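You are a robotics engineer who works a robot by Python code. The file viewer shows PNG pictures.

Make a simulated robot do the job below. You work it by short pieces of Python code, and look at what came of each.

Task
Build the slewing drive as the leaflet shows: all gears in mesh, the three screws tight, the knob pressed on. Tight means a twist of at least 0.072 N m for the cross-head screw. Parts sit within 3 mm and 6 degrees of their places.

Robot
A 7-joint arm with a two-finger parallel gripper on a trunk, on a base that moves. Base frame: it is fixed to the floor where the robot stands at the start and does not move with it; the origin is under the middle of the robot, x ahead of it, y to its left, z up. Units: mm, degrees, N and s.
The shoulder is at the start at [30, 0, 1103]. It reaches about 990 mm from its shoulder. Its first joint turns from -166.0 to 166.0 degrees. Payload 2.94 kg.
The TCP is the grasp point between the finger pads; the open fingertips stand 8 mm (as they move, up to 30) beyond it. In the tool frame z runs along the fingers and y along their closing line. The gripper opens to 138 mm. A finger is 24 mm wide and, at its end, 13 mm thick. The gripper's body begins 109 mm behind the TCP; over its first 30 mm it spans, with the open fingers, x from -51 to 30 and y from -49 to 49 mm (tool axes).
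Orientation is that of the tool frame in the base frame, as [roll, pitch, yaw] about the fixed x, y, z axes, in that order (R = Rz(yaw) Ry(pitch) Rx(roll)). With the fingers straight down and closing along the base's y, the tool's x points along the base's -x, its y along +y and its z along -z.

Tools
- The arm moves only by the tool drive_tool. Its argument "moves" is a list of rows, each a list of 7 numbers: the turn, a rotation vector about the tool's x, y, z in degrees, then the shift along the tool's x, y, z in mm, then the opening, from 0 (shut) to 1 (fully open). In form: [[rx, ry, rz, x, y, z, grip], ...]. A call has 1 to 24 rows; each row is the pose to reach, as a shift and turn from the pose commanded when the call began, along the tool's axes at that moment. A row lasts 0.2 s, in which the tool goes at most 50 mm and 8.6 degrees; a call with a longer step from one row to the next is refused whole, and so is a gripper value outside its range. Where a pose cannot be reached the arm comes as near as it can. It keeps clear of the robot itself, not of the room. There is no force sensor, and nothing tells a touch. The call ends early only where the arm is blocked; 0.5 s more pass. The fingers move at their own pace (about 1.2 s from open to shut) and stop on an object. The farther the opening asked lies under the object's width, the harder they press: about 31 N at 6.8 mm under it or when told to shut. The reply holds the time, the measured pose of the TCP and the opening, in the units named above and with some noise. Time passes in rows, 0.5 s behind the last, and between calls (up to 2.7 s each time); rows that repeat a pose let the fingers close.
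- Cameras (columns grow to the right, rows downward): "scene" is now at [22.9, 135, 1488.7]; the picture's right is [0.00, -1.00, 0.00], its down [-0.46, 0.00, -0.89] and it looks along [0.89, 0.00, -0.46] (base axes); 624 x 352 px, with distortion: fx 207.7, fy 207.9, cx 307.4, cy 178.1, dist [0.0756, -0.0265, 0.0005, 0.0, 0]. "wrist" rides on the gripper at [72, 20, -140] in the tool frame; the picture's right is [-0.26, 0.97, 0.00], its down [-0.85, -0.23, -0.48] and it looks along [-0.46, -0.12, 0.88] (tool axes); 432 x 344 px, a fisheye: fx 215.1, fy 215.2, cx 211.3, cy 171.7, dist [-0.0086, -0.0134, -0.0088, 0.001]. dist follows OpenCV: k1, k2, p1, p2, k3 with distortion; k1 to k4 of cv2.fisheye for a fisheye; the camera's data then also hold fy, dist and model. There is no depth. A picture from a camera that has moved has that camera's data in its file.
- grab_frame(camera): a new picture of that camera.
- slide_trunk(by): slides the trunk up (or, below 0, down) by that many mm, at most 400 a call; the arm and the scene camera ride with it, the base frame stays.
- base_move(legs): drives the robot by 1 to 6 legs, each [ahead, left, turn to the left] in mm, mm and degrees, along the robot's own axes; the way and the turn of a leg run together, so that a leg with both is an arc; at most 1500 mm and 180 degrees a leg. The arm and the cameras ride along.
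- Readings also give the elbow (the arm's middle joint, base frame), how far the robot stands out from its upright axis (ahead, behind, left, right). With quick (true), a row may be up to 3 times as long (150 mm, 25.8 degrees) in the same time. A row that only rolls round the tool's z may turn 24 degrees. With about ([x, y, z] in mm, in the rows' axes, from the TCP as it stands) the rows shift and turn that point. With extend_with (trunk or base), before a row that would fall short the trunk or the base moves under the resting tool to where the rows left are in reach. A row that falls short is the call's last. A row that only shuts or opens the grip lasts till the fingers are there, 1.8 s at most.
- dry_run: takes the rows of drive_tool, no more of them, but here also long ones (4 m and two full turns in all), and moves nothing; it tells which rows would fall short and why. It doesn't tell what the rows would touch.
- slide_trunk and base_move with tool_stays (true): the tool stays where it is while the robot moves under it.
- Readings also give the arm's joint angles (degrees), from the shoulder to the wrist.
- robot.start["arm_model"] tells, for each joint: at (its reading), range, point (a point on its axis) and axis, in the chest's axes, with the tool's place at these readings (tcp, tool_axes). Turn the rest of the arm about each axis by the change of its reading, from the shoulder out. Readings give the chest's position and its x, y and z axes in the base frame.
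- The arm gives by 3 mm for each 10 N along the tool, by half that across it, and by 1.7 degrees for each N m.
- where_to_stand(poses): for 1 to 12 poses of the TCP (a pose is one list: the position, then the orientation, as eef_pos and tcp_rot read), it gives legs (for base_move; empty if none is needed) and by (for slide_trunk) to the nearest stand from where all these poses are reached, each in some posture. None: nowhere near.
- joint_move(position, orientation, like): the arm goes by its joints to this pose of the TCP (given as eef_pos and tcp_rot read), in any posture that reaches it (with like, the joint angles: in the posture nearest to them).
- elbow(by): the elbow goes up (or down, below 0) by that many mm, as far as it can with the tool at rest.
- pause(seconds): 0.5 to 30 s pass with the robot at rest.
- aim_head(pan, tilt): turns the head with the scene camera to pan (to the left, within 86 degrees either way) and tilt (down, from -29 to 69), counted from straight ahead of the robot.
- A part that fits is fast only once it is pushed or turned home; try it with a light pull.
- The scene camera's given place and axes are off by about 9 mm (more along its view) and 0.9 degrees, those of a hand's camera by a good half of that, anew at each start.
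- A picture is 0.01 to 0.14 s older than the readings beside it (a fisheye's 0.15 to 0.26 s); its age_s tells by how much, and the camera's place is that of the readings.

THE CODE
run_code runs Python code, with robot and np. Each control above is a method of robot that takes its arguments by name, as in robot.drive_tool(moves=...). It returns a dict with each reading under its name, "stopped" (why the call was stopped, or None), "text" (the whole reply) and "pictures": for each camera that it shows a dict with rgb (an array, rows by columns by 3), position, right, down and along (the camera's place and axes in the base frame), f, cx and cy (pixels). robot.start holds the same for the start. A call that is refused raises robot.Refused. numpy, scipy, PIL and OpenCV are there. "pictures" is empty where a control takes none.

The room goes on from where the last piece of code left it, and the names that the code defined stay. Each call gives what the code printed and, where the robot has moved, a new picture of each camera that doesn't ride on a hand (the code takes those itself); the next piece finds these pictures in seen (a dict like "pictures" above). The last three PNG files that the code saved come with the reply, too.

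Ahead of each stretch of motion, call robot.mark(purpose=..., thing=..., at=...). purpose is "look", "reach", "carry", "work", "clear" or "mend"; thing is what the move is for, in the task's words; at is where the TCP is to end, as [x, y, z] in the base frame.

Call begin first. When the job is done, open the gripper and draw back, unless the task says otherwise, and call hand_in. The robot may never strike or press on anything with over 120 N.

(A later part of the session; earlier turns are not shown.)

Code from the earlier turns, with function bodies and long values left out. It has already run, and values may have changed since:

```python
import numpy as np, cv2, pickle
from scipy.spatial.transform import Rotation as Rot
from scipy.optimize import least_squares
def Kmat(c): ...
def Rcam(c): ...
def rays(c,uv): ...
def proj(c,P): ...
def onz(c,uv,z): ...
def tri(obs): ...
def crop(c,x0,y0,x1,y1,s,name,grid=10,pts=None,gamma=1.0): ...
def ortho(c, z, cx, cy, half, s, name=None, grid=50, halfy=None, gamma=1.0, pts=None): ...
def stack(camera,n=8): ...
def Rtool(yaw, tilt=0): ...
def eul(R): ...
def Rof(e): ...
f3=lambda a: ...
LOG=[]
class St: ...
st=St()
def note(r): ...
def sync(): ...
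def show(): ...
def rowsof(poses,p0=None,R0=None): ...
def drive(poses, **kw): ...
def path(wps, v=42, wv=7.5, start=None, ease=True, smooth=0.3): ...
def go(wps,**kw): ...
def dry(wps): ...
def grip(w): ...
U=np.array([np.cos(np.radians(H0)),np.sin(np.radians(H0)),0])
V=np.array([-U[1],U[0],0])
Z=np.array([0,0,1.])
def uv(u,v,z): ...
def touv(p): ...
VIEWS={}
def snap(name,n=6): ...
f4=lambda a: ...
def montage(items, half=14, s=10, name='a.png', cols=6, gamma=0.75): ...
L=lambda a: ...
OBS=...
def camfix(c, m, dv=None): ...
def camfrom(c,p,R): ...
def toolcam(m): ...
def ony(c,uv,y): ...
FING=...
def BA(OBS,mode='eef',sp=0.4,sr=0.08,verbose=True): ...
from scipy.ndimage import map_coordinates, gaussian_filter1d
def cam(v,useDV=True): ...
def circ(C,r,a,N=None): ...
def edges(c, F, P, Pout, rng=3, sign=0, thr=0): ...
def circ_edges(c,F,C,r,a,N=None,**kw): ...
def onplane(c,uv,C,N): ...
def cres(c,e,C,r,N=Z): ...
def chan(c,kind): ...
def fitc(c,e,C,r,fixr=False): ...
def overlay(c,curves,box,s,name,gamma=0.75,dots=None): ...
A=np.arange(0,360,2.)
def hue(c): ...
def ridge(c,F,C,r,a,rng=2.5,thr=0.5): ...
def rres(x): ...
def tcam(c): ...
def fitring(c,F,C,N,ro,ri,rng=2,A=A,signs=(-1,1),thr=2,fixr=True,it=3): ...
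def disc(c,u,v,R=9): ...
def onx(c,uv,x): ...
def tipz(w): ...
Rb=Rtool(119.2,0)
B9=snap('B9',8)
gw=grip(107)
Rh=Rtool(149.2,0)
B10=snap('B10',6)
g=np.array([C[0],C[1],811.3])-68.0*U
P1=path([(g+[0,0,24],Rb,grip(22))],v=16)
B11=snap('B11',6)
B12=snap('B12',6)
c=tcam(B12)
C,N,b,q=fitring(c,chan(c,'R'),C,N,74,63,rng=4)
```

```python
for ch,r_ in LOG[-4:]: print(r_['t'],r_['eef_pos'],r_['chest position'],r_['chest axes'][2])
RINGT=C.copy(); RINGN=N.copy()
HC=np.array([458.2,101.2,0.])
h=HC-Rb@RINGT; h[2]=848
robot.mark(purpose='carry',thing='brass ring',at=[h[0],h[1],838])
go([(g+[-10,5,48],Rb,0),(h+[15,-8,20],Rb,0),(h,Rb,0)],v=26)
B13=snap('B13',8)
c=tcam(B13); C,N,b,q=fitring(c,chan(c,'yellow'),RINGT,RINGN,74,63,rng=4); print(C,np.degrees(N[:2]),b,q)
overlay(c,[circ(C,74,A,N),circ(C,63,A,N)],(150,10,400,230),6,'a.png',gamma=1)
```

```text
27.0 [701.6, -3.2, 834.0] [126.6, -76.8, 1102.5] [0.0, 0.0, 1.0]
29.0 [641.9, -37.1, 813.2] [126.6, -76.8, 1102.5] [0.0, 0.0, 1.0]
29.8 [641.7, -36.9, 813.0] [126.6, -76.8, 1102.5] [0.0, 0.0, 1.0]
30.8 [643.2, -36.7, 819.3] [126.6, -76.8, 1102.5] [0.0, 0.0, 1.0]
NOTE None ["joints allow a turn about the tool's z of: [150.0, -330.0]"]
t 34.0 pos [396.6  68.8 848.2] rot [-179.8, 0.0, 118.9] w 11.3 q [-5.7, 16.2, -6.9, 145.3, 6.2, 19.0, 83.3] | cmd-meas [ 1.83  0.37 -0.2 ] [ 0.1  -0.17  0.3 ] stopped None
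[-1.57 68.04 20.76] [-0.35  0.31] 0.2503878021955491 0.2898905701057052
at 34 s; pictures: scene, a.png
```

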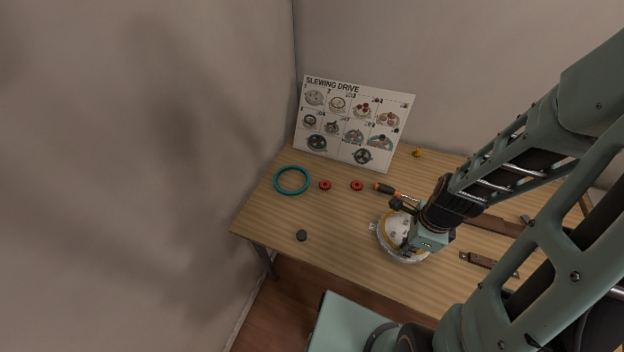

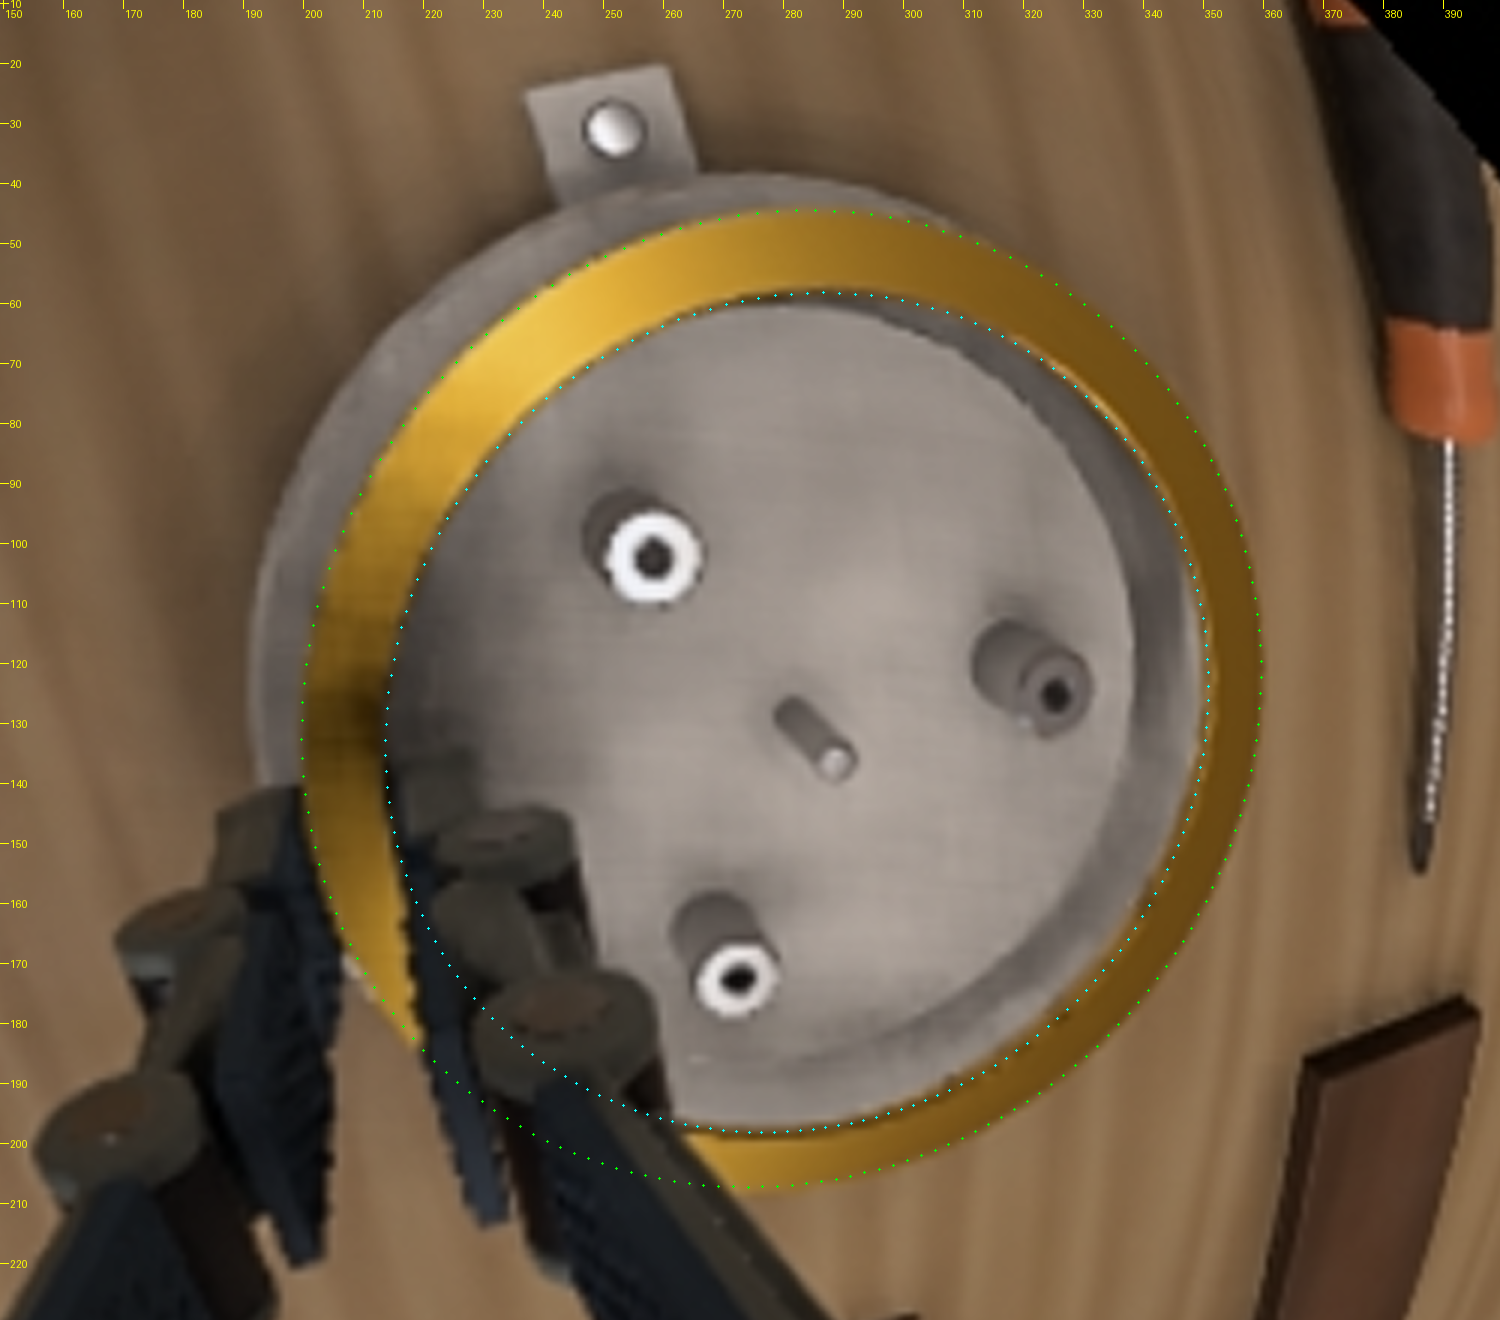

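```python
def blob(c,u,v,r=3.0,dark=True,F=None,it=4):
    F=chan(c,'gray') if F is None else F
    for _ in range(it):
        s_=np.arange(-r,r+.01,.25); X,Y=np.meshgrid(s_,s_); m_=np.hypot(X,Y)<=r
        v_=map_coordinates(F,[v+Y,u+X],order=3); ring=v_[(np.hypot(X,Y)>r-.6)&m_]
        if not dark: v_=-v_; ring=-ring
        lo=v_[m_].min(); th=lo+0.6*(np.median(ring)-lo); w_=np.clip(th-v_,0,None)*m_
        u+=(w_*X).sum()/w_.sum(); v+=(w_*Y).sum()/w_.sum()
    return np.array([u,v])
OBS['pinL']['B13']=blob(B13,258.3,102.3,5); OBS['pinR']['B13']=blob(B13,272.5,172.7,4.5); OBS['pinF']['B13']=blob(B13,325.3,125.5,4)
OBS['pinC']={'B13':np.array([288.8,136.5]),'H1':np.array([223.0,137.6])}
OBS['earL']={'B13':np.array([252.,31]),'H1':np.array([292.5,107.6])}
OBS['tip']['B13']=np.array([386.3,155.3]); OBS['bd1']['B13']=np.array([367,185.7])
for k,u in dict(boltL=(498,533),sc1=(517,656),sc2=(574,770),earR=(360,263),pinR=(170,112),r3=(1462,132),sph3=(1251,919),hc1=(456,509),hc2=(528,480)).items(): OBS[k]['B5']=f4(u)
items=[(k+' '+v,VIEWS[v],uvv) for k,o in OBS.items() for v,uvv in o.items() if v in('B5','B13') or k in('pinC','earL')]
montage(items,half=11,s=11,name='a.png',cols=6)
FING[28.4]=[f for f in FING[28.4] if f[2]==0]; FING[138.2]=[f for f in FING[138.2] if f[2]==0]+[(1,1,1,314.8,140.0)]
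BA(OBS,'given',verbose=False); m_,dv_,pt_=BA(OBS,'eef',sp=0.5,sr=0.12)
```

```text
given cost 66.3 n 105 mount [-0.83  3.68  0.28 -0.16  0.46  0.56] +- [0.34 0.54 0.9  0.09 0.09 0.08] cam [  68.97   18.32 -141.5 ] fing [12.09 34.11  6.95 27.52] [0.2  1.14 0.97 1.31]
eef cost 55.8 n 105 mount [-0.85  3.93  0.7  -0.13  0.51  0.52] +- [0.36 0.59 0.97 0.11 0.1  0.09] cam [  68.56   18.18 -141.25] fing [12.   34.02  6.89 27.05] [0.2  1.04 1.04 1.38]
[[[0.1, 0.1], [-0.1, -0.7], [-0.0, -0.5], [0.1, 0.5], [-0.9, 1.1]], [[-0.0, 0.0], [0.3, 0.3], [0.1, -0.5]]]
   B1 [-0.42  0.08 -0.1  -0.01  0.08 -0.03]
   B13 [ 0.18  1.2   0.03  0.09 -0.1  -0.07]
   B5 [ 0.17 -0.66 -0.31 -0.05  0.02  0.03]
   H1 [ 0.24 -0.25  0.21  0.04 -0.28  0.06]
   L1 [-0.39 -0.11 -0.03 -0.06  0.07 -0.  ]
   W0 [ 0.1   0.18 -0.11  0.03  0.03  0.04]
   W1 [ 0.08 -0.13  0.32 -0.01  0.01 -0.03]
   boltL [553.41 -46.06 785.07] [ 460.62 -310.19  785.07] [0.51 0.5  1.32] [[0.0, 0.2], [-0.3, -0.1], [0.1, 0.1], [-0.0, -0.1], [0.0, -0.1]]
   boltR [ 618.26 -157.78  782.79] [ 462.72 -439.35  782.79] [0.74 0.76 1.55] [[0.2, 0.0], [-0.3, 0.1], [0.1, -0.1]]
   earR [503.89  20.66 784.8 ] [ 449.94 -227.79  784.8 ] [0.52 0.5  1.35] [[-0.0, 0.2], [0.4, -0.0], [-0.1, 0.3]]
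   hc1 [539.25 -42.35 782.26] [ 450.06 -300.05  782.26] [0.51 0.5  1.34] [[-0.3, -0.3], [0.0, 0.2], [-0.6, 0.0], [0.0, 0.3], [-0.2, -0.3]]
   hc2 [559.18 -31.53 781.19] [ 472.74 -300.32  781.19] [0.53 0.53 1.5 ] [[0.5, -0.9], [-0.1, 0.2], [-0.2, -0.0], [0.1, -0.0]]
   hc3 [ 613.31 -170.04  780.25] [ 452.42 -447.64  780.25] [0.78 0.78 1.62] [[0.0, 0.5], [-0.4, 0.2], [0.4, -0.3]]
   sc1 [567.81 -69.39 805.93] [ 461.8  -337.59  805.93] [0.5  0.53 1.33] [[-0.1, -0.1], [0.2, 0.1], [0.1, -0.1], [0.0, 0.1]]
   sc2 [ 585.58 -100.55  805.41] [ 462.11 -373.45  805.41] [0.55 0.62 1.36] [[0.3, -0.0], [0.1, -0.1], [-0.1, -0.2], [0.3, 0.1]]
   sc3 [ 603.83 -131.77  805.15] [ 462.82 -409.61  805.15] [0.65 0.73 1.48] [[0.2, 0.2], [0.2, -0.3], [-0.3, 0.0]]
   pinF [489.11 120.06 824.4 ] [ 485.53 -133.82  824.4 ] [0.5  0.46 1.3 ] [[0.1, 0.2], [-0.2, -0.2], [0.0, -0.1]]
   pinR [456.55  63.71 823.9 ] [ 429.61 -167.12  823.9 ] [0.46 0.45 1.29] [[-0.3, 0.2], [0.5, -0.1], [-0.1, -0.2], [0.0, 0.1]]
   pinL [424.23 120.13 823.03] [ 428.93 -102.1   823.03] [0.48 0.51 1.54] [[-0.2, -0.2], [0.2, 0.1], [-0.1, 0.7], [0.0, -0.2]]
   tip [635.11 111.45 786.46] [ 608.78 -212.55  786.46] [0.7  0.56 1.46] [[0.1, -0.0], [-0.1, -0.2], [0.3, 0.3], [-0.3, 0.2]]
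   spc [ 787.14 -151.45  799.95] [ 613.23 -516.22  799.95] [1.32 0.91 1.74] [[0.0, 0.0], [0.1, -0.5], [-0.1, 0.2]]
   sph1 [ 748.65 -149.52  801.49] [ 580.57 -495.76  801.49] [1.23 1.04 1.83] [[0.1, -0.2], [-0.0, 0.1]]
   sph2 [ 806.99 -184.03  798.47] [ 614.66 -554.34  798.47] [1.61 1.21 1.89] [[-0.2, 0.1], [0.3, -0.3], [-0.2, 0.4]]
   sph3 [ 808.84 -120.74  797.11] [ 647.15 -500.    797.11] [1.48 1.06 1.81] [[-0.0, -0.0], [0.0, 0.3], [-0.2, -0.1]]
   r3 [774.44 137.95 792.37] [ 743.33 -257.4   792.37] [1.27 0.86 1.85] [[0.2, 0.0], [-0.0, -0.2], [0.1, 0.2], [0.0, 0.1]]
   r2 [493.3  333.24 793.75] [593.18  50.24 793.75] [0.76 0.79 1.51] [[0.1, 0.1], [-0.1, 0.2], [-0.1, -0.2]]
   lfBR [629.19 301.77 784.86] [696.45 -43.54 784.86] [0.87 0.87 1.49] [[0.3, 0.3], [-0.2, -0.0], [-0.1, -0.1]]
   bd1 [632.42  58.32 781.75] [ 580.51 -257.63  781.75] [0.65 0.52 1.46] [[-0.2, -0.6], [-0.6, -0.3], [0.0, 0.0], [0.3, 0.1], [0.3, 0.2]]
   r1 [397.26 411.32 792.84] [547.44 165.25 792.84] [0.94 4.57 3.57] [[-0.1, 0.1], [-0.1, -0.0], [0.2, -0.1]]
   pinC [457.28 100.81 826.85] [ 448.35 -135.09  826.85] [0.65 0.47 1.69] [[0.2, 0.0], [-0.0, -0.3]]
   earL [410.63 183.35 779.06] [447.9  -40.28 779.06] [0.64 1.08 3.15] [[-0.0, 0.0], [-0.0, 0.0]]
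at 34 s; pictures: a.png
```

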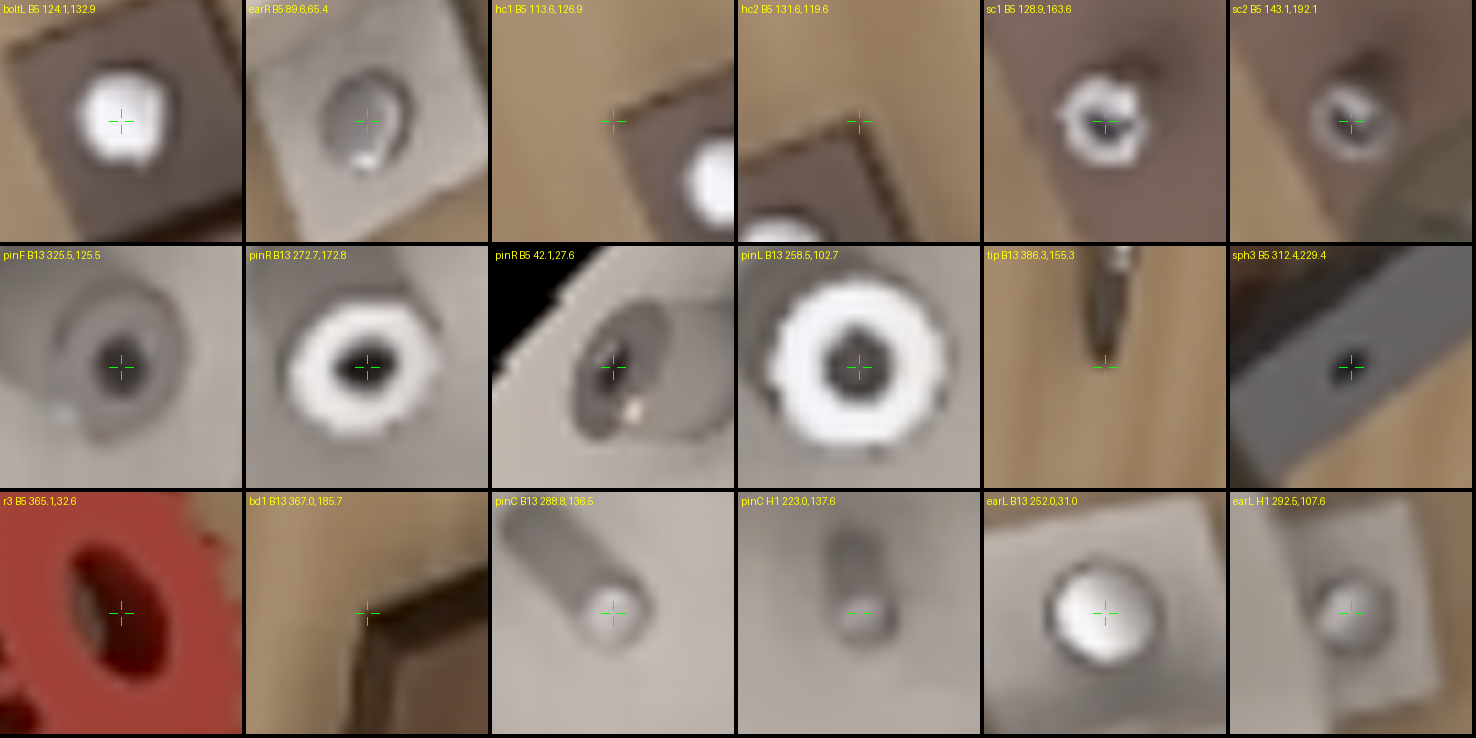

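```python
MNT,DV,PT=m_,dv_,pt_
HC=np.array([456.63,101.3,0.]); TH0=29.9; ZPIN=823.9
PINS={k:HC+37.5*np.array([np.cos(np.radians(TH0+d)),np.sin(np.radians(TH0+d)),0])+ZPIN*Z for k,d in(('F',0),('L',120),('R',240))}
# joint fit of flange edge and boss edge
ED={}
for v in('H1','B1','B5','W1','B13'):
    c=cam(v); e=circ_edges(c,chan(c,'blue'),HC+804.3*Z,81.8,A,rng=2.5,sign=-1,thr=5)
    if v=='B13':
        e2=circ_edges(c,chan(c,'gray'),HC+808*Z,62.3,np.arange(-30,100,2.),rng=2.5,sign=-1,thr=3)
    else: e2=ridge(c,chan(c,'gray'),HC+808*Z,62.5,A,thr=4)
    ED[v]=(c,e,e2)
    print(v,fitc(c,e,HC+804.3*Z,81.8),len(e2),fitc(c,e2,HC+808*Z,62.5))
for k in(1,2):
    S=least_squares(lambda x:np.concatenate([cres(d[0],d[k],x[:3],x[3]) for d in ED.values()]),np.r_[HC[:2],(804,808)[k-1],(81.8,62.5)[k-1]],loss='cauchy',f_scale=0.3); print(S.x)
c=cam('B13')
cur=[circ(HC+804.3*Z,81.8,A),circ(HC+808*Z,62.3,A)]
for P in PINS.values(): cur+=[circ(P,6.3,A[::5]),circ(P-15.9*Z,6.8,A[::5])]
cur+=[circ(HC+826.9*Z,2.8,A[::8]),circ(HC+808*Z,2.8,A[::8])]
overlay(c,cur,(235,50,355,195),11,'a.png',gamma=1)
c2=tcam(B13)
for k in('R','blue','yellow'):
    sg={'R':(-1,1),'blue':(1,-1),'yellow':(-1,1)}[k]
    print(k,fitring(c2,chan(c2,k),RINGT,RINGN,74,63,rng=2,signs=sg))
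c2=tcam(B12); print(fitring(c2,chan(c2,'R'),RINGT,RINGN,74,63,rng=2))
```

```text
H1 (array([457.1 , 100.89, 804.3 ]), np.float64(81.58306946854684), np.float64(0.12299330572849017)) 114 (array([457.23, 101.41, 808.  ]), np.float64(62.188332990067714), np.float64(0.18818512270777976))
B1 (array([457.24, 100.77, 804.3 ]), np.float64(81.7026956601513), np.float64(0.09833573286557377)) 67 (array([456.64, 100.71, 808.  ]), np.float64(62.98041227939802), np.float64(0.12456973158020915))
B5 (array([458.44, 100.15, 804.3 ]), np.float64(80.74035845413803), np.float64(0.07477346990849772)) 65 (array([457.52, 100.92, 808.  ]), np.float64(62.98915655075533), np.float64(0.10816966392603816))
W1 (array([457.26, 101.03, 804.3 ]), np.float64(81.77138832940447), np.float64(0.12833977042637484)) 138 (array([457.41, 101.65, 808.  ]), np.float64(62.69948903101225), np.float64(0.26928368217611737))
B13 (array([456.06, 101.53, 804.3 ]), np.float64(81.89746308421282), np.float64(0.22333097701093185)) 65 (array([456.51, 100.98, 808.  ]), np.float64(62.36756140409148), np.float64(0.12957663729565766))
[457.16 101.15 803.47  81.82]
[457.22 101.11 807.4   62.37]
R (array([-0.4 , 67.77, 18.57]), array([-0.01, -0.04,  1.  ]), np.float64(-0.3426086735612549), np.float64(0.19541547292616573))
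blue (array([-0.65, 68.19, 20.4 ]), array([-0.01,  0.  ,  1.  ]), np.float64(0.6781169634237082), np.float64(0.26467262287372656))
yellow (array([-0.82, 68.09, 19.89]), array([-0.01,  0.01,  1.  ]), np.float64(0.2268792831907221), np.float64(0.29164732121378983))
(array([-0.44, 67.88, 18.56]), array([-0.01, -0.02,  1.  ]), np.float64(-0.19309396136430718), np.float64(0.1729704798301676))
at 34 s; pictures: a.png
```

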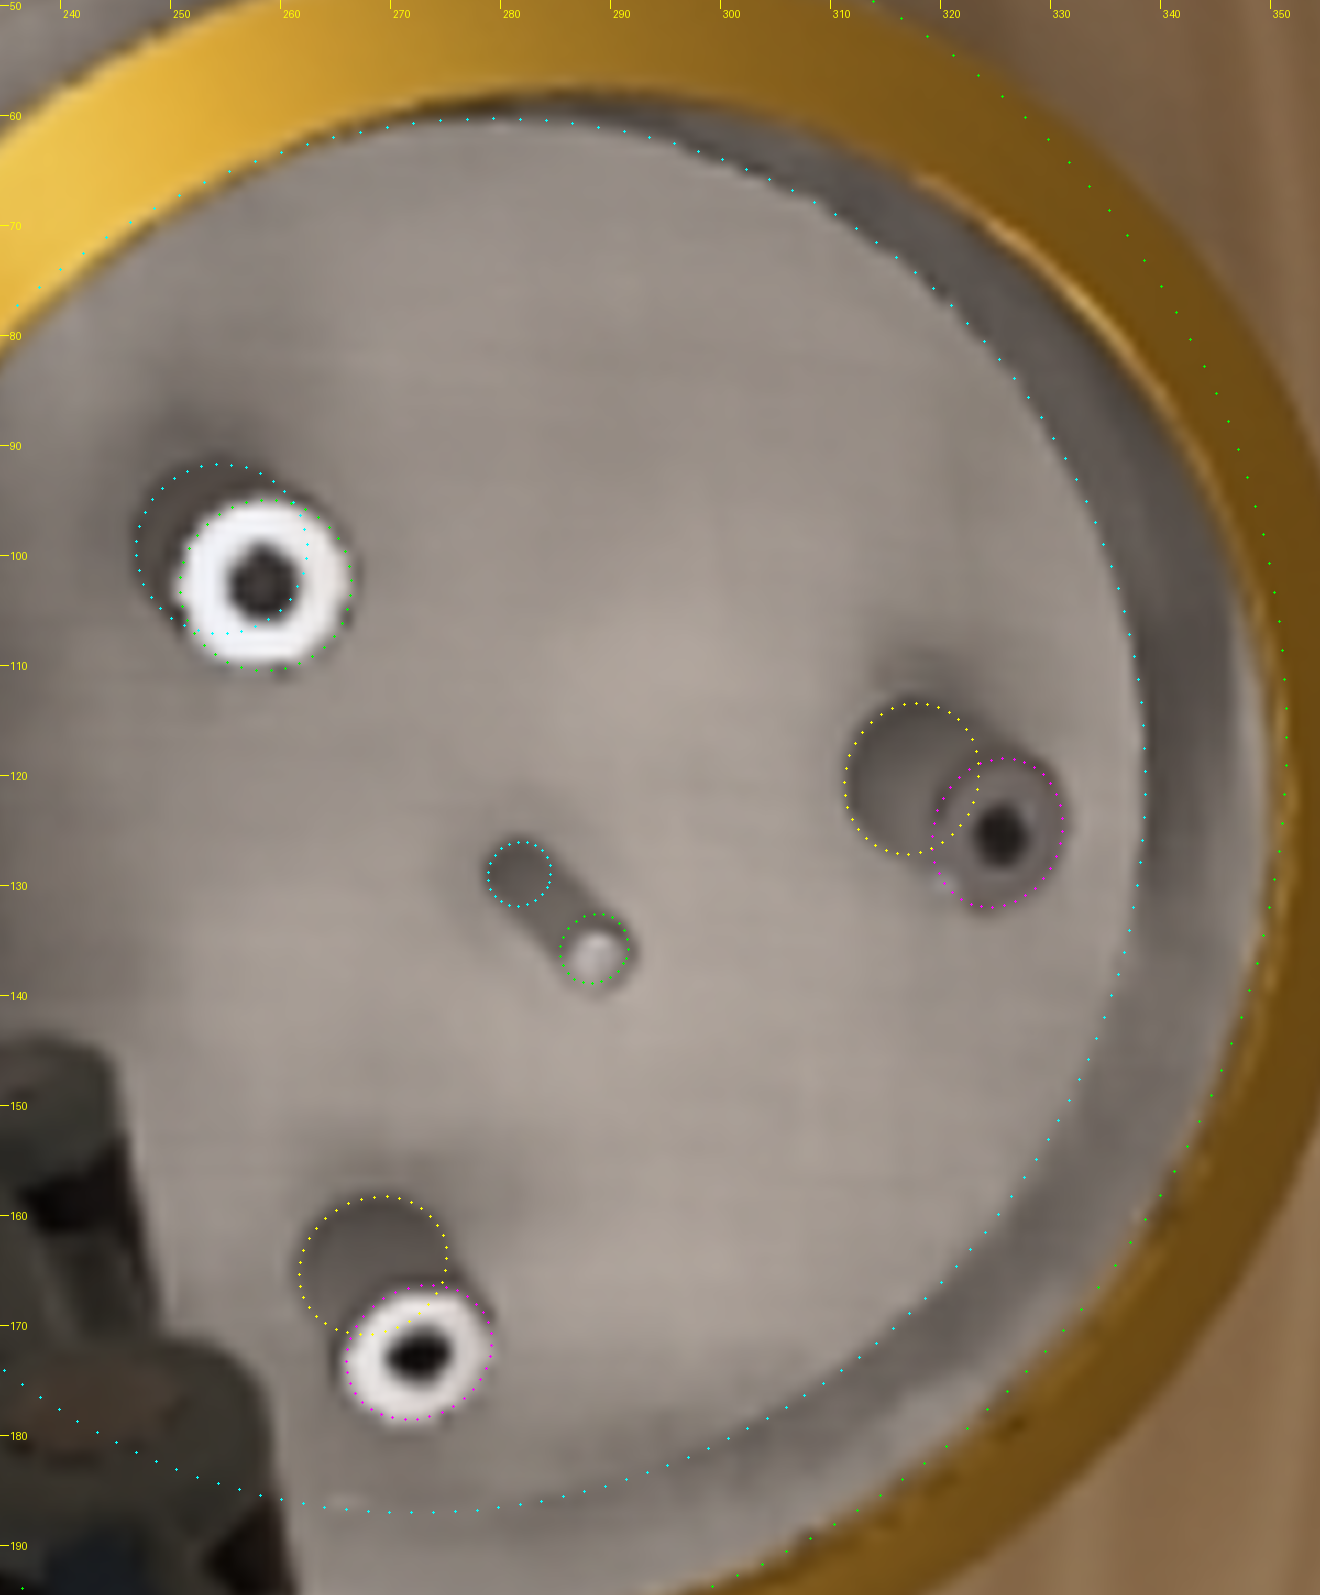

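```python
def locate(c,pts=(),circs=(),sp=1.2,sr=0.2,verbose=True):
    # c: camera from readings; returns the corrected camera and the corrected tool pose
    def mk(x): return camfix(c,np.zeros(6),x)
    def res(x):
        k=mk(x); out=[x/np.array([sp]*3+[sr]*3)]
        for P,u,s_ in pts: out.append((proj(k,P)[0]-u)/s_)
        for C,r_,e,s_ in circs:
            if len(e): out.append(cres(k,e,C,r_)/s_)
        return np.concatenate(out)
    S=least_squares(res,np.zeros(6),loss='soft_l1',f_scale=1.5); k=mk(S.x)
    tc=toolcam(MNT); R=Rcam(k)@Rcam(tc).T; p=k['position']-R@tc['position']
    k['tp']=p; k['tR']=R
    if verbose: print('  loc: tool',p,'vs reading',p-c['p'],'rot',S.x[3:],'pt res',[np.round(proj(k,P)[0]-u,2).tolist() for P,u,s_ in pts],'circ',[(len(e),round(float(np.median(np.abs(cres(k,e,C,r_)))),2)) for C,r_,e,s_ in circs if len(e)])
    return k
def pinpts(c,names,r=4.5):
    out=[]
    for n in names:
        u=proj(c,PINS[n])[0]; sc=215/np.linalg.norm(PINS[n]-c['position'])
        b=blob(c,u[0],u[1],r*sc*0.9,it=6); out.append((PINS[n],b,0.2))
    return out
c=cam('B13',False); c0=cam('B13'); k=locate(c,pinpts(c0,'FLR'))
RINGT=np.array([-0.4,67.85,18.55])
print('ring centre now',k['tp']+k['tR']@RINGT-HC, 'tool vs cmd',k['tp']-st.cp,np.degrees(Rot.from_matrix(k['tR']@st.cR.T).as_rotvec()))
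Rp=Rb@Rot.from_euler('x',3.3,degrees=True).as_matrix(); print(Rp@np.array([0,142,21.]),Rp@np.array([0,6,29.1]))
tgt=HC-0.3*U-Rp@RINGT; tgt[2]=841.0
off=st.cp-k['tp']; print(tgt,off)
go([(tgt+off*0.7,Rp,0)],v=5,wv=1.5)
B14=snap('B14',8)
c=cam('B14',False); k=locate(c,pinpts(c,'FLR'))
c2=tcam(B14); C,N,b,q=fitring(c2,chan(c2,'R'),RINGT,RINGN,74,63,rng=2); print(C,np.degrees(N[:2]))
print('ring centre now',touv(k['tp']+k['tR']@C-HC), 'tool vs cmd',k['tp']-st.cp)
overlay(k,[circ(HC+807.7*Z,62.4,A)]+[circ(P,6.5,A[::5]) for P in PINS.values()],(170,10,400,230),6,'a.png',gamma=1)
```

```text
loc: tool [397.28  70.11 847.52] vs reading [ 0.68  1.31 -0.68] rot [ 0.11  0.01 -0.02] pt res [[-0.01, -0.07], [0.13, 0.03], [-0.11, 0.01]] circ []
ring centre now [  0.19   1.23 828.79] tool vs cmd [-1.15  0.93 -0.48] [ 0.01  0.18 -0.32]
[122.69  68.57 -29.14] [  3.77   2.11 -29.4 ]
[397.98  68.98 841.  ] [ 1.15 -0.93  0.48]
NOTE None ["joints allow a turn about the tool's z of: [150.0, -330.0]"]
t 35.3 pos [397.7  68.3 840.5] rot [-176.8, 0.3, 119.1] w 11.3 q [-6.2, 18.9, -7.4, 142.8, 5.6, 21.7, 83.9] | cmd-meas [1.08 0.02 0.83] [0.21 0.23 0.1 ] stopped None
  loc: tool [398.89  70.08 840.57] vs reading [1.19 1.78 0.07] rot [ 0.17 -0.1  -0.13] pt res [[0.1, 0.01], [0.09, 0.01], [-0.19, -0.05]] circ []
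[-0.54 67.73 18.93] [-0.51 -1.78]
ring centre now [  1.     0.03 818.09] tool vs cmd [ 0.11  1.76 -0.76]
at 35 s; pictures: scene, a.png
```

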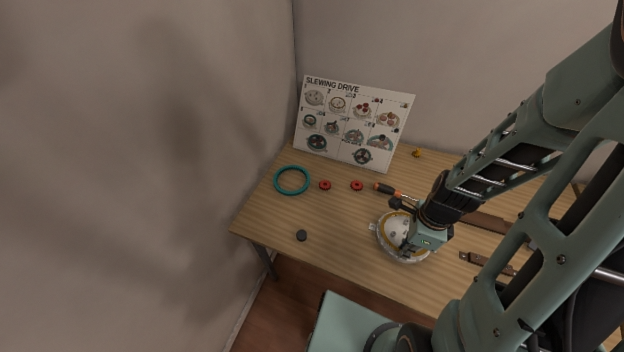

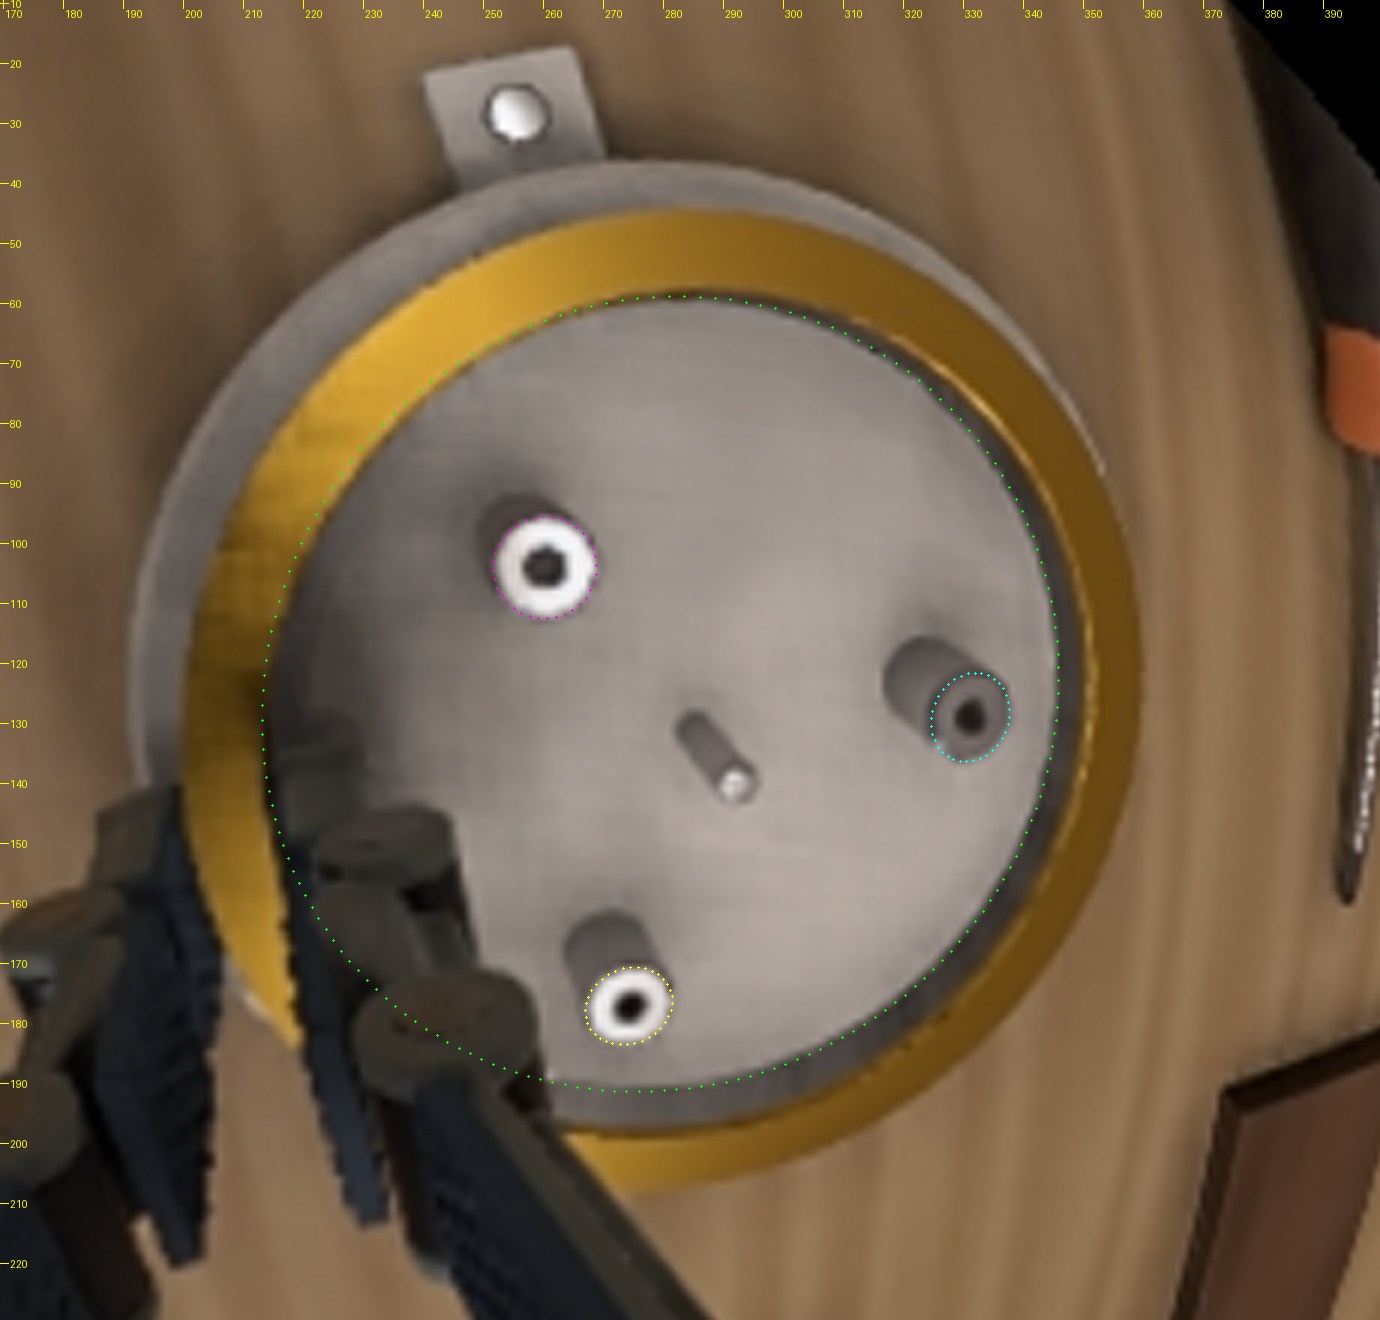

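```python
Rp2=Rb@Rot.from_euler('x',4.1,degrees=True).as_matrix()
d=(Rp-Rp2)@RINGT; d[2]=0
p=st.cp+d-1.2*U-3.0*Z
drive([((p+st.cp)/2,Rb@Rot.from_euler('x',3.7,degrees=True).as_matrix(),0),(p,Rp2,0)])
B15=snap('B15',8)
c=cam('B15',False); k=locate(c,pinpts(c,'FLR'))
c2=tcam(B15); C,N,b,q=fitring(c2,chan(c2,'R'),RINGT,RINGN,74,63,rng=2); print(C,np.degrees(N[:2]))
print('ring centre now',touv(k['tp']+k['tR']@C-HC), 'tool vs cmd',k['tp']-st.cp, st.r['chest axes'][2])
overlay(k,[circ(HC+807.7*Z,62.4,A)]+[circ(P,6.5,A[::5]) for P in PINS.values()],(170,10,400,230),6,'a.png',gamma=1)
```

```text
NOTE None ["joints allow a turn about the tool's z of: [150.0, -330.0]"]
t 35.9 pos [397.1  68.9 838.2] rot [-176.0, 0.0, 118.9] w 11.3 q [-5.5, 19.7, -7.0, 142.3, 6.1, 22.2, 83.1] | cmd-meas [ 0.91 -1.01  0.13] [-0.05  0.09  0.3 ] stopped None
  loc: tool [398.1   68.71 837.84] vs reading [ 1.   -0.19 -0.36] rot [-0.02  0.02 -0.12] pt res [[-0.06, -0.15], [0.32, 0.03], [-0.21, 0.1]] circ []
[-0.34 67.8  18.62] [ 0.31 -2.09]
ring centre now [ -0.68  -0.72 814.5 ] tool vs cmd [ 0.09  0.82 -0.49] [-0.0001, 0.0, 1.0]
at 36 s; pictures: scene, a.png
```

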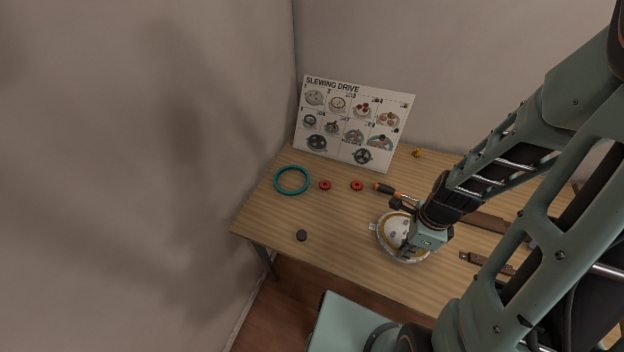

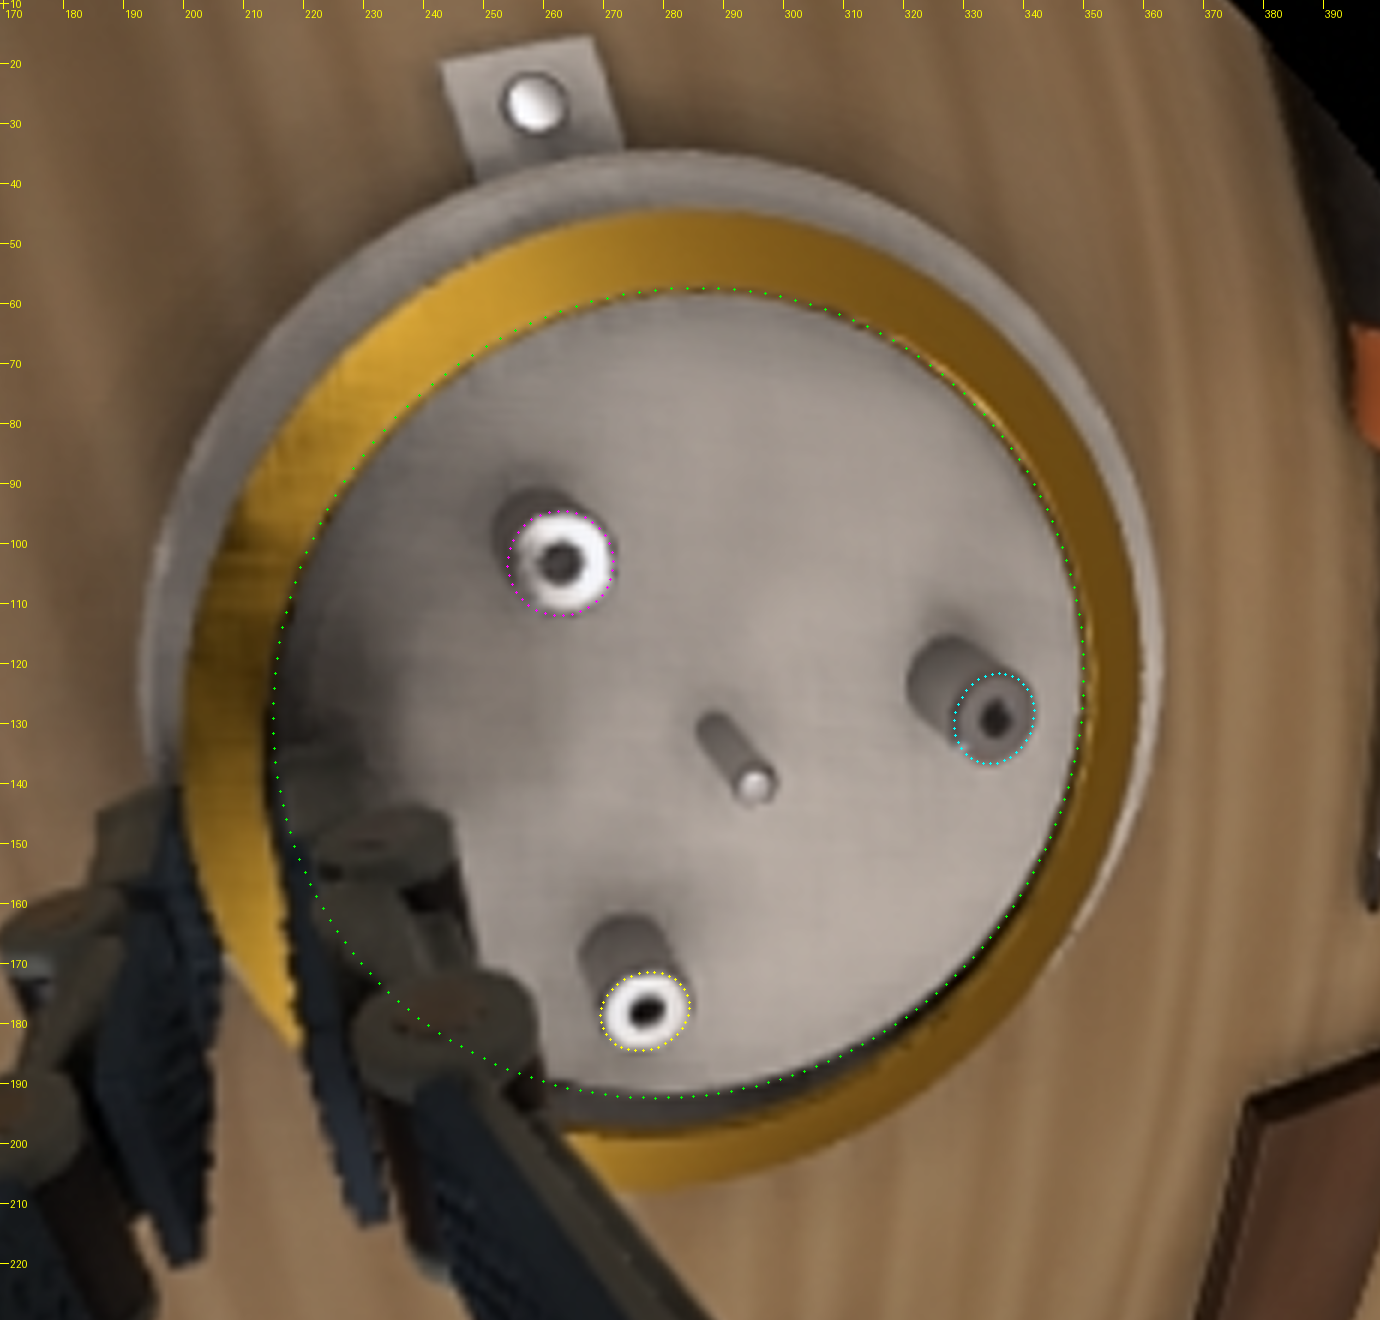

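```python
p=st.cp+0.55*V+0.2*U
drive([(p,Rp2,0),(p,Rp2,0),(p,Rp2,grip(19))])
robot.mark(purpose='clear',thing='brass ring',at=(p+[0,0,35]).tolist())
go([(p+[0,0,14],Rp2,grip(19)),(p+[8,12,40],Rb,grip(30))],v=16)
B16=snap('B16',8)
c=cam('B16',False); k=locate(c,pinpts(c,'FLR'))
C,N,b,q=fitring(k,chan(k,'yellow'),HC+807.5*Z,Z,74,63,rng=3); print(touv(C-HC),np.degrees(N[:2]),q)
overlay(k,[circ(HC+807.5*Z,63,A),circ(HC+807.5*Z,74,A)],(160,10,370,220),7,'a.png',gamma=1)
```

```text
NOTE None ["joints allow a turn about the tool's z of: [150.0, -330.0]"]
t 36.8 pos [398.1  69.5 838.3] rot [-176.0, -0.1, 119.0] w 18.8 q [-5.6, 19.8, -7.0, 142.1, 6.1, 22.4, 83.3] | cmd-meas [-0.18 -1.03  0.03] [-0.14  0.04  0.2 ] stopped None
NOTE None ["joints allow a turn about the tool's z of: [150.0, -330.0]"]
t 38.3 pos [405.1  80.1 879.1] rot [-179.8, 0.1, 119.1] w 29.4 q [-8.8, 11.6, -8.7, 142.4, 3.6, 26.4, 87.0] | cmd-meas [ 0.82  0.37 -0.77] [ 0.18 -0.13  0.1 ] stopped None
  loc: tool [405.32  80.83 879.6 ] vs reading [0.22 0.73 0.5 ] rot [-0.1   0.03  0.17] pt res [[-0.61, -0.08], [0.04, -0.29], [0.34, 10.62]] circ []
[ -1.03  -0.19 808.38] [ 0.15 -0.68] 0.2040979047026473
at 38 s; pictures: scene, a.png
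```

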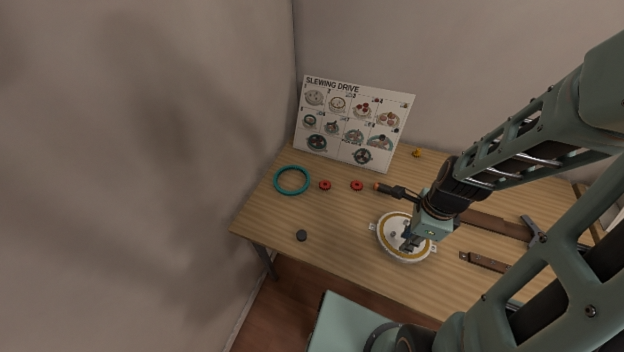

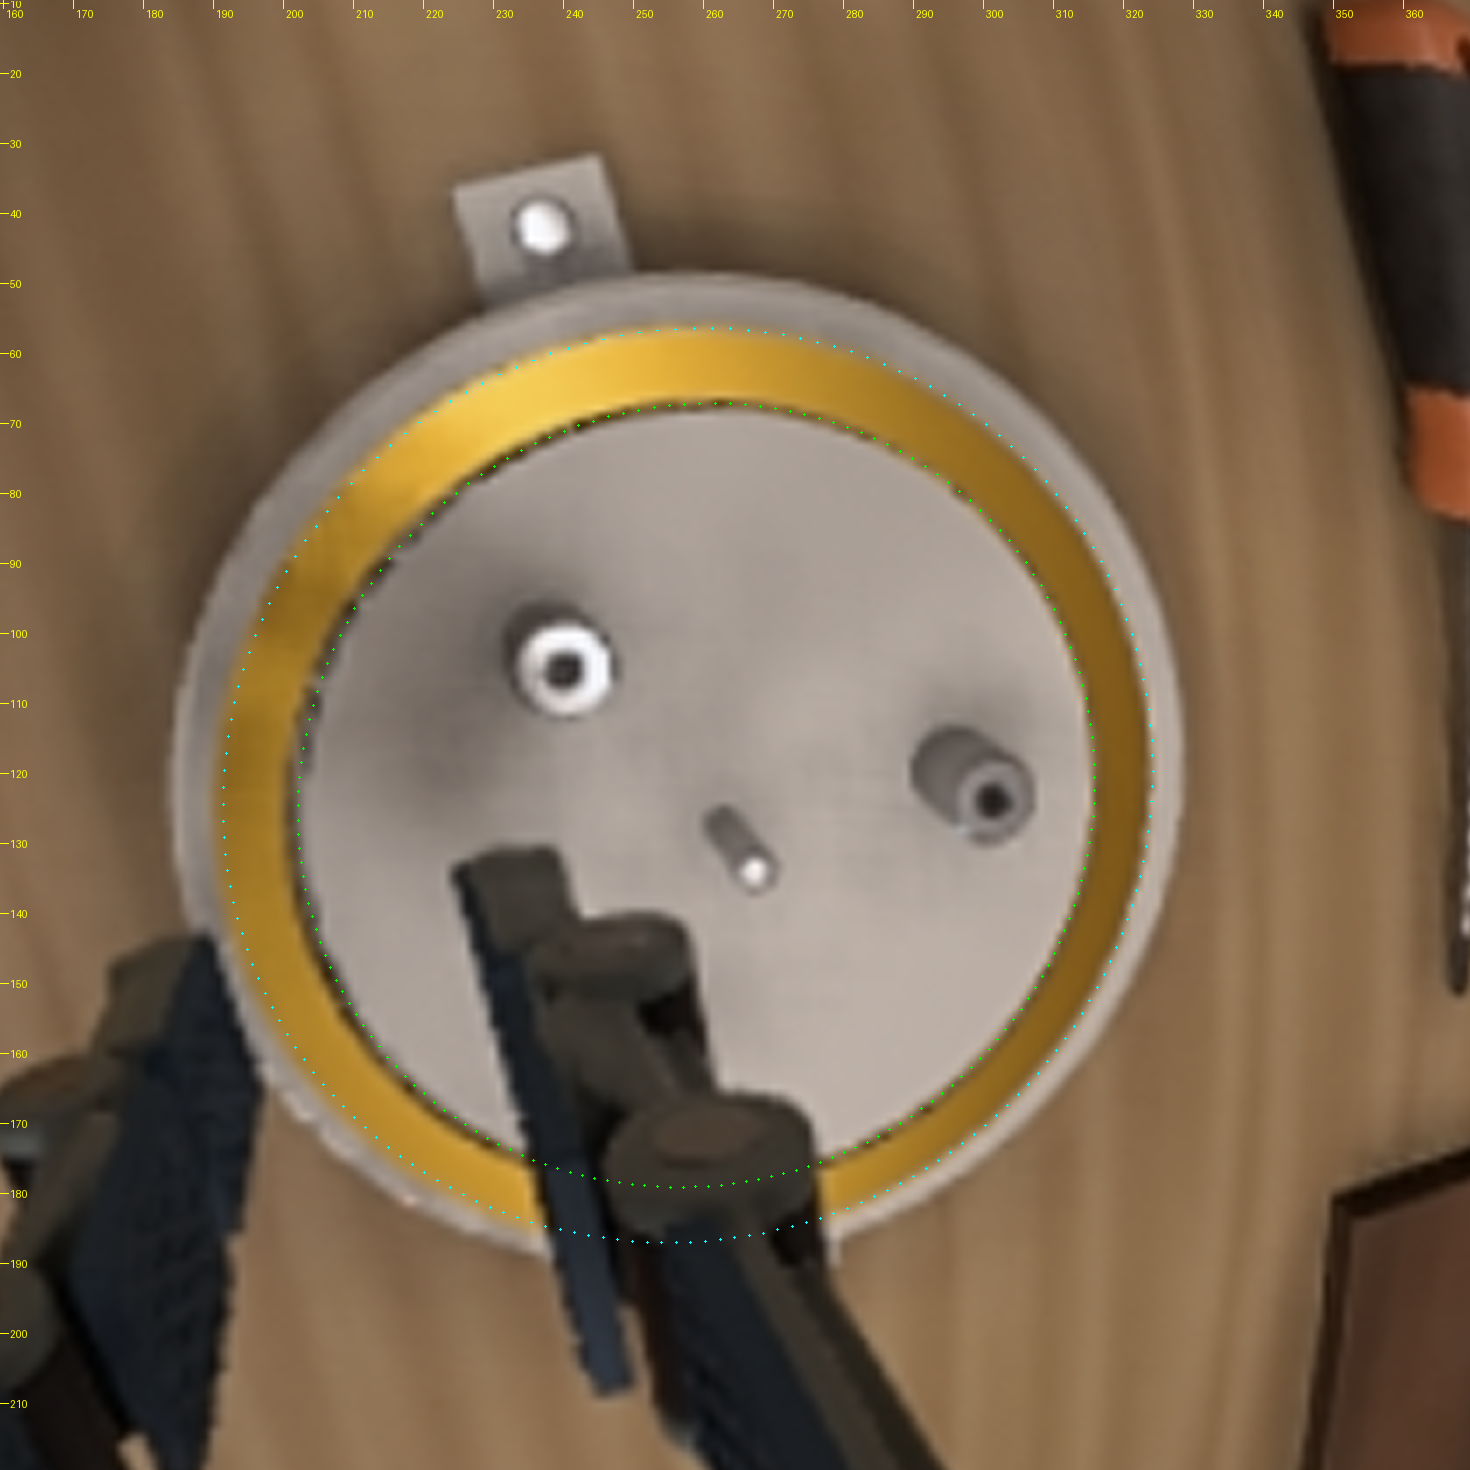

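```python
RL=Rtool(149.9,0)
r2=np.array([493.3,333.2,793.3])
robot.mark(purpose='reach',thing='first planet gear',at=[493.3,333.2,813.5])
go([(np.array([480,300,878.]),RL,grip(62)),(np.array([493.3,333.2,852.]),RL,grip(62))],v=38)
G1=snap('G1',8)
c=cam('G1')
crop(G1,0,0,432,344,3.5,'a.png',grid=50,gamma=0.8)
ortho(c,793.3,493.3,333.2,36,16,'b.png',grid=10,gamma=0.8)
```

```text
NOTE None ["joints allow a turn about the tool's z of: [140.0, -300.0]"]
t 40.4 pos [494.2 334.1 850.8] rot [-179.5, 0.2, 149.9] w 62.3 q [-19.1, 40.4, 1.9, 96.6, -2.2, 43.5, 81.3] | cmd-meas [-0.9 -0.9  1.2] [ 0.53 -0.08  0.  ] stopped None
at 40 s; pictures: scene, a.png, b.png
```

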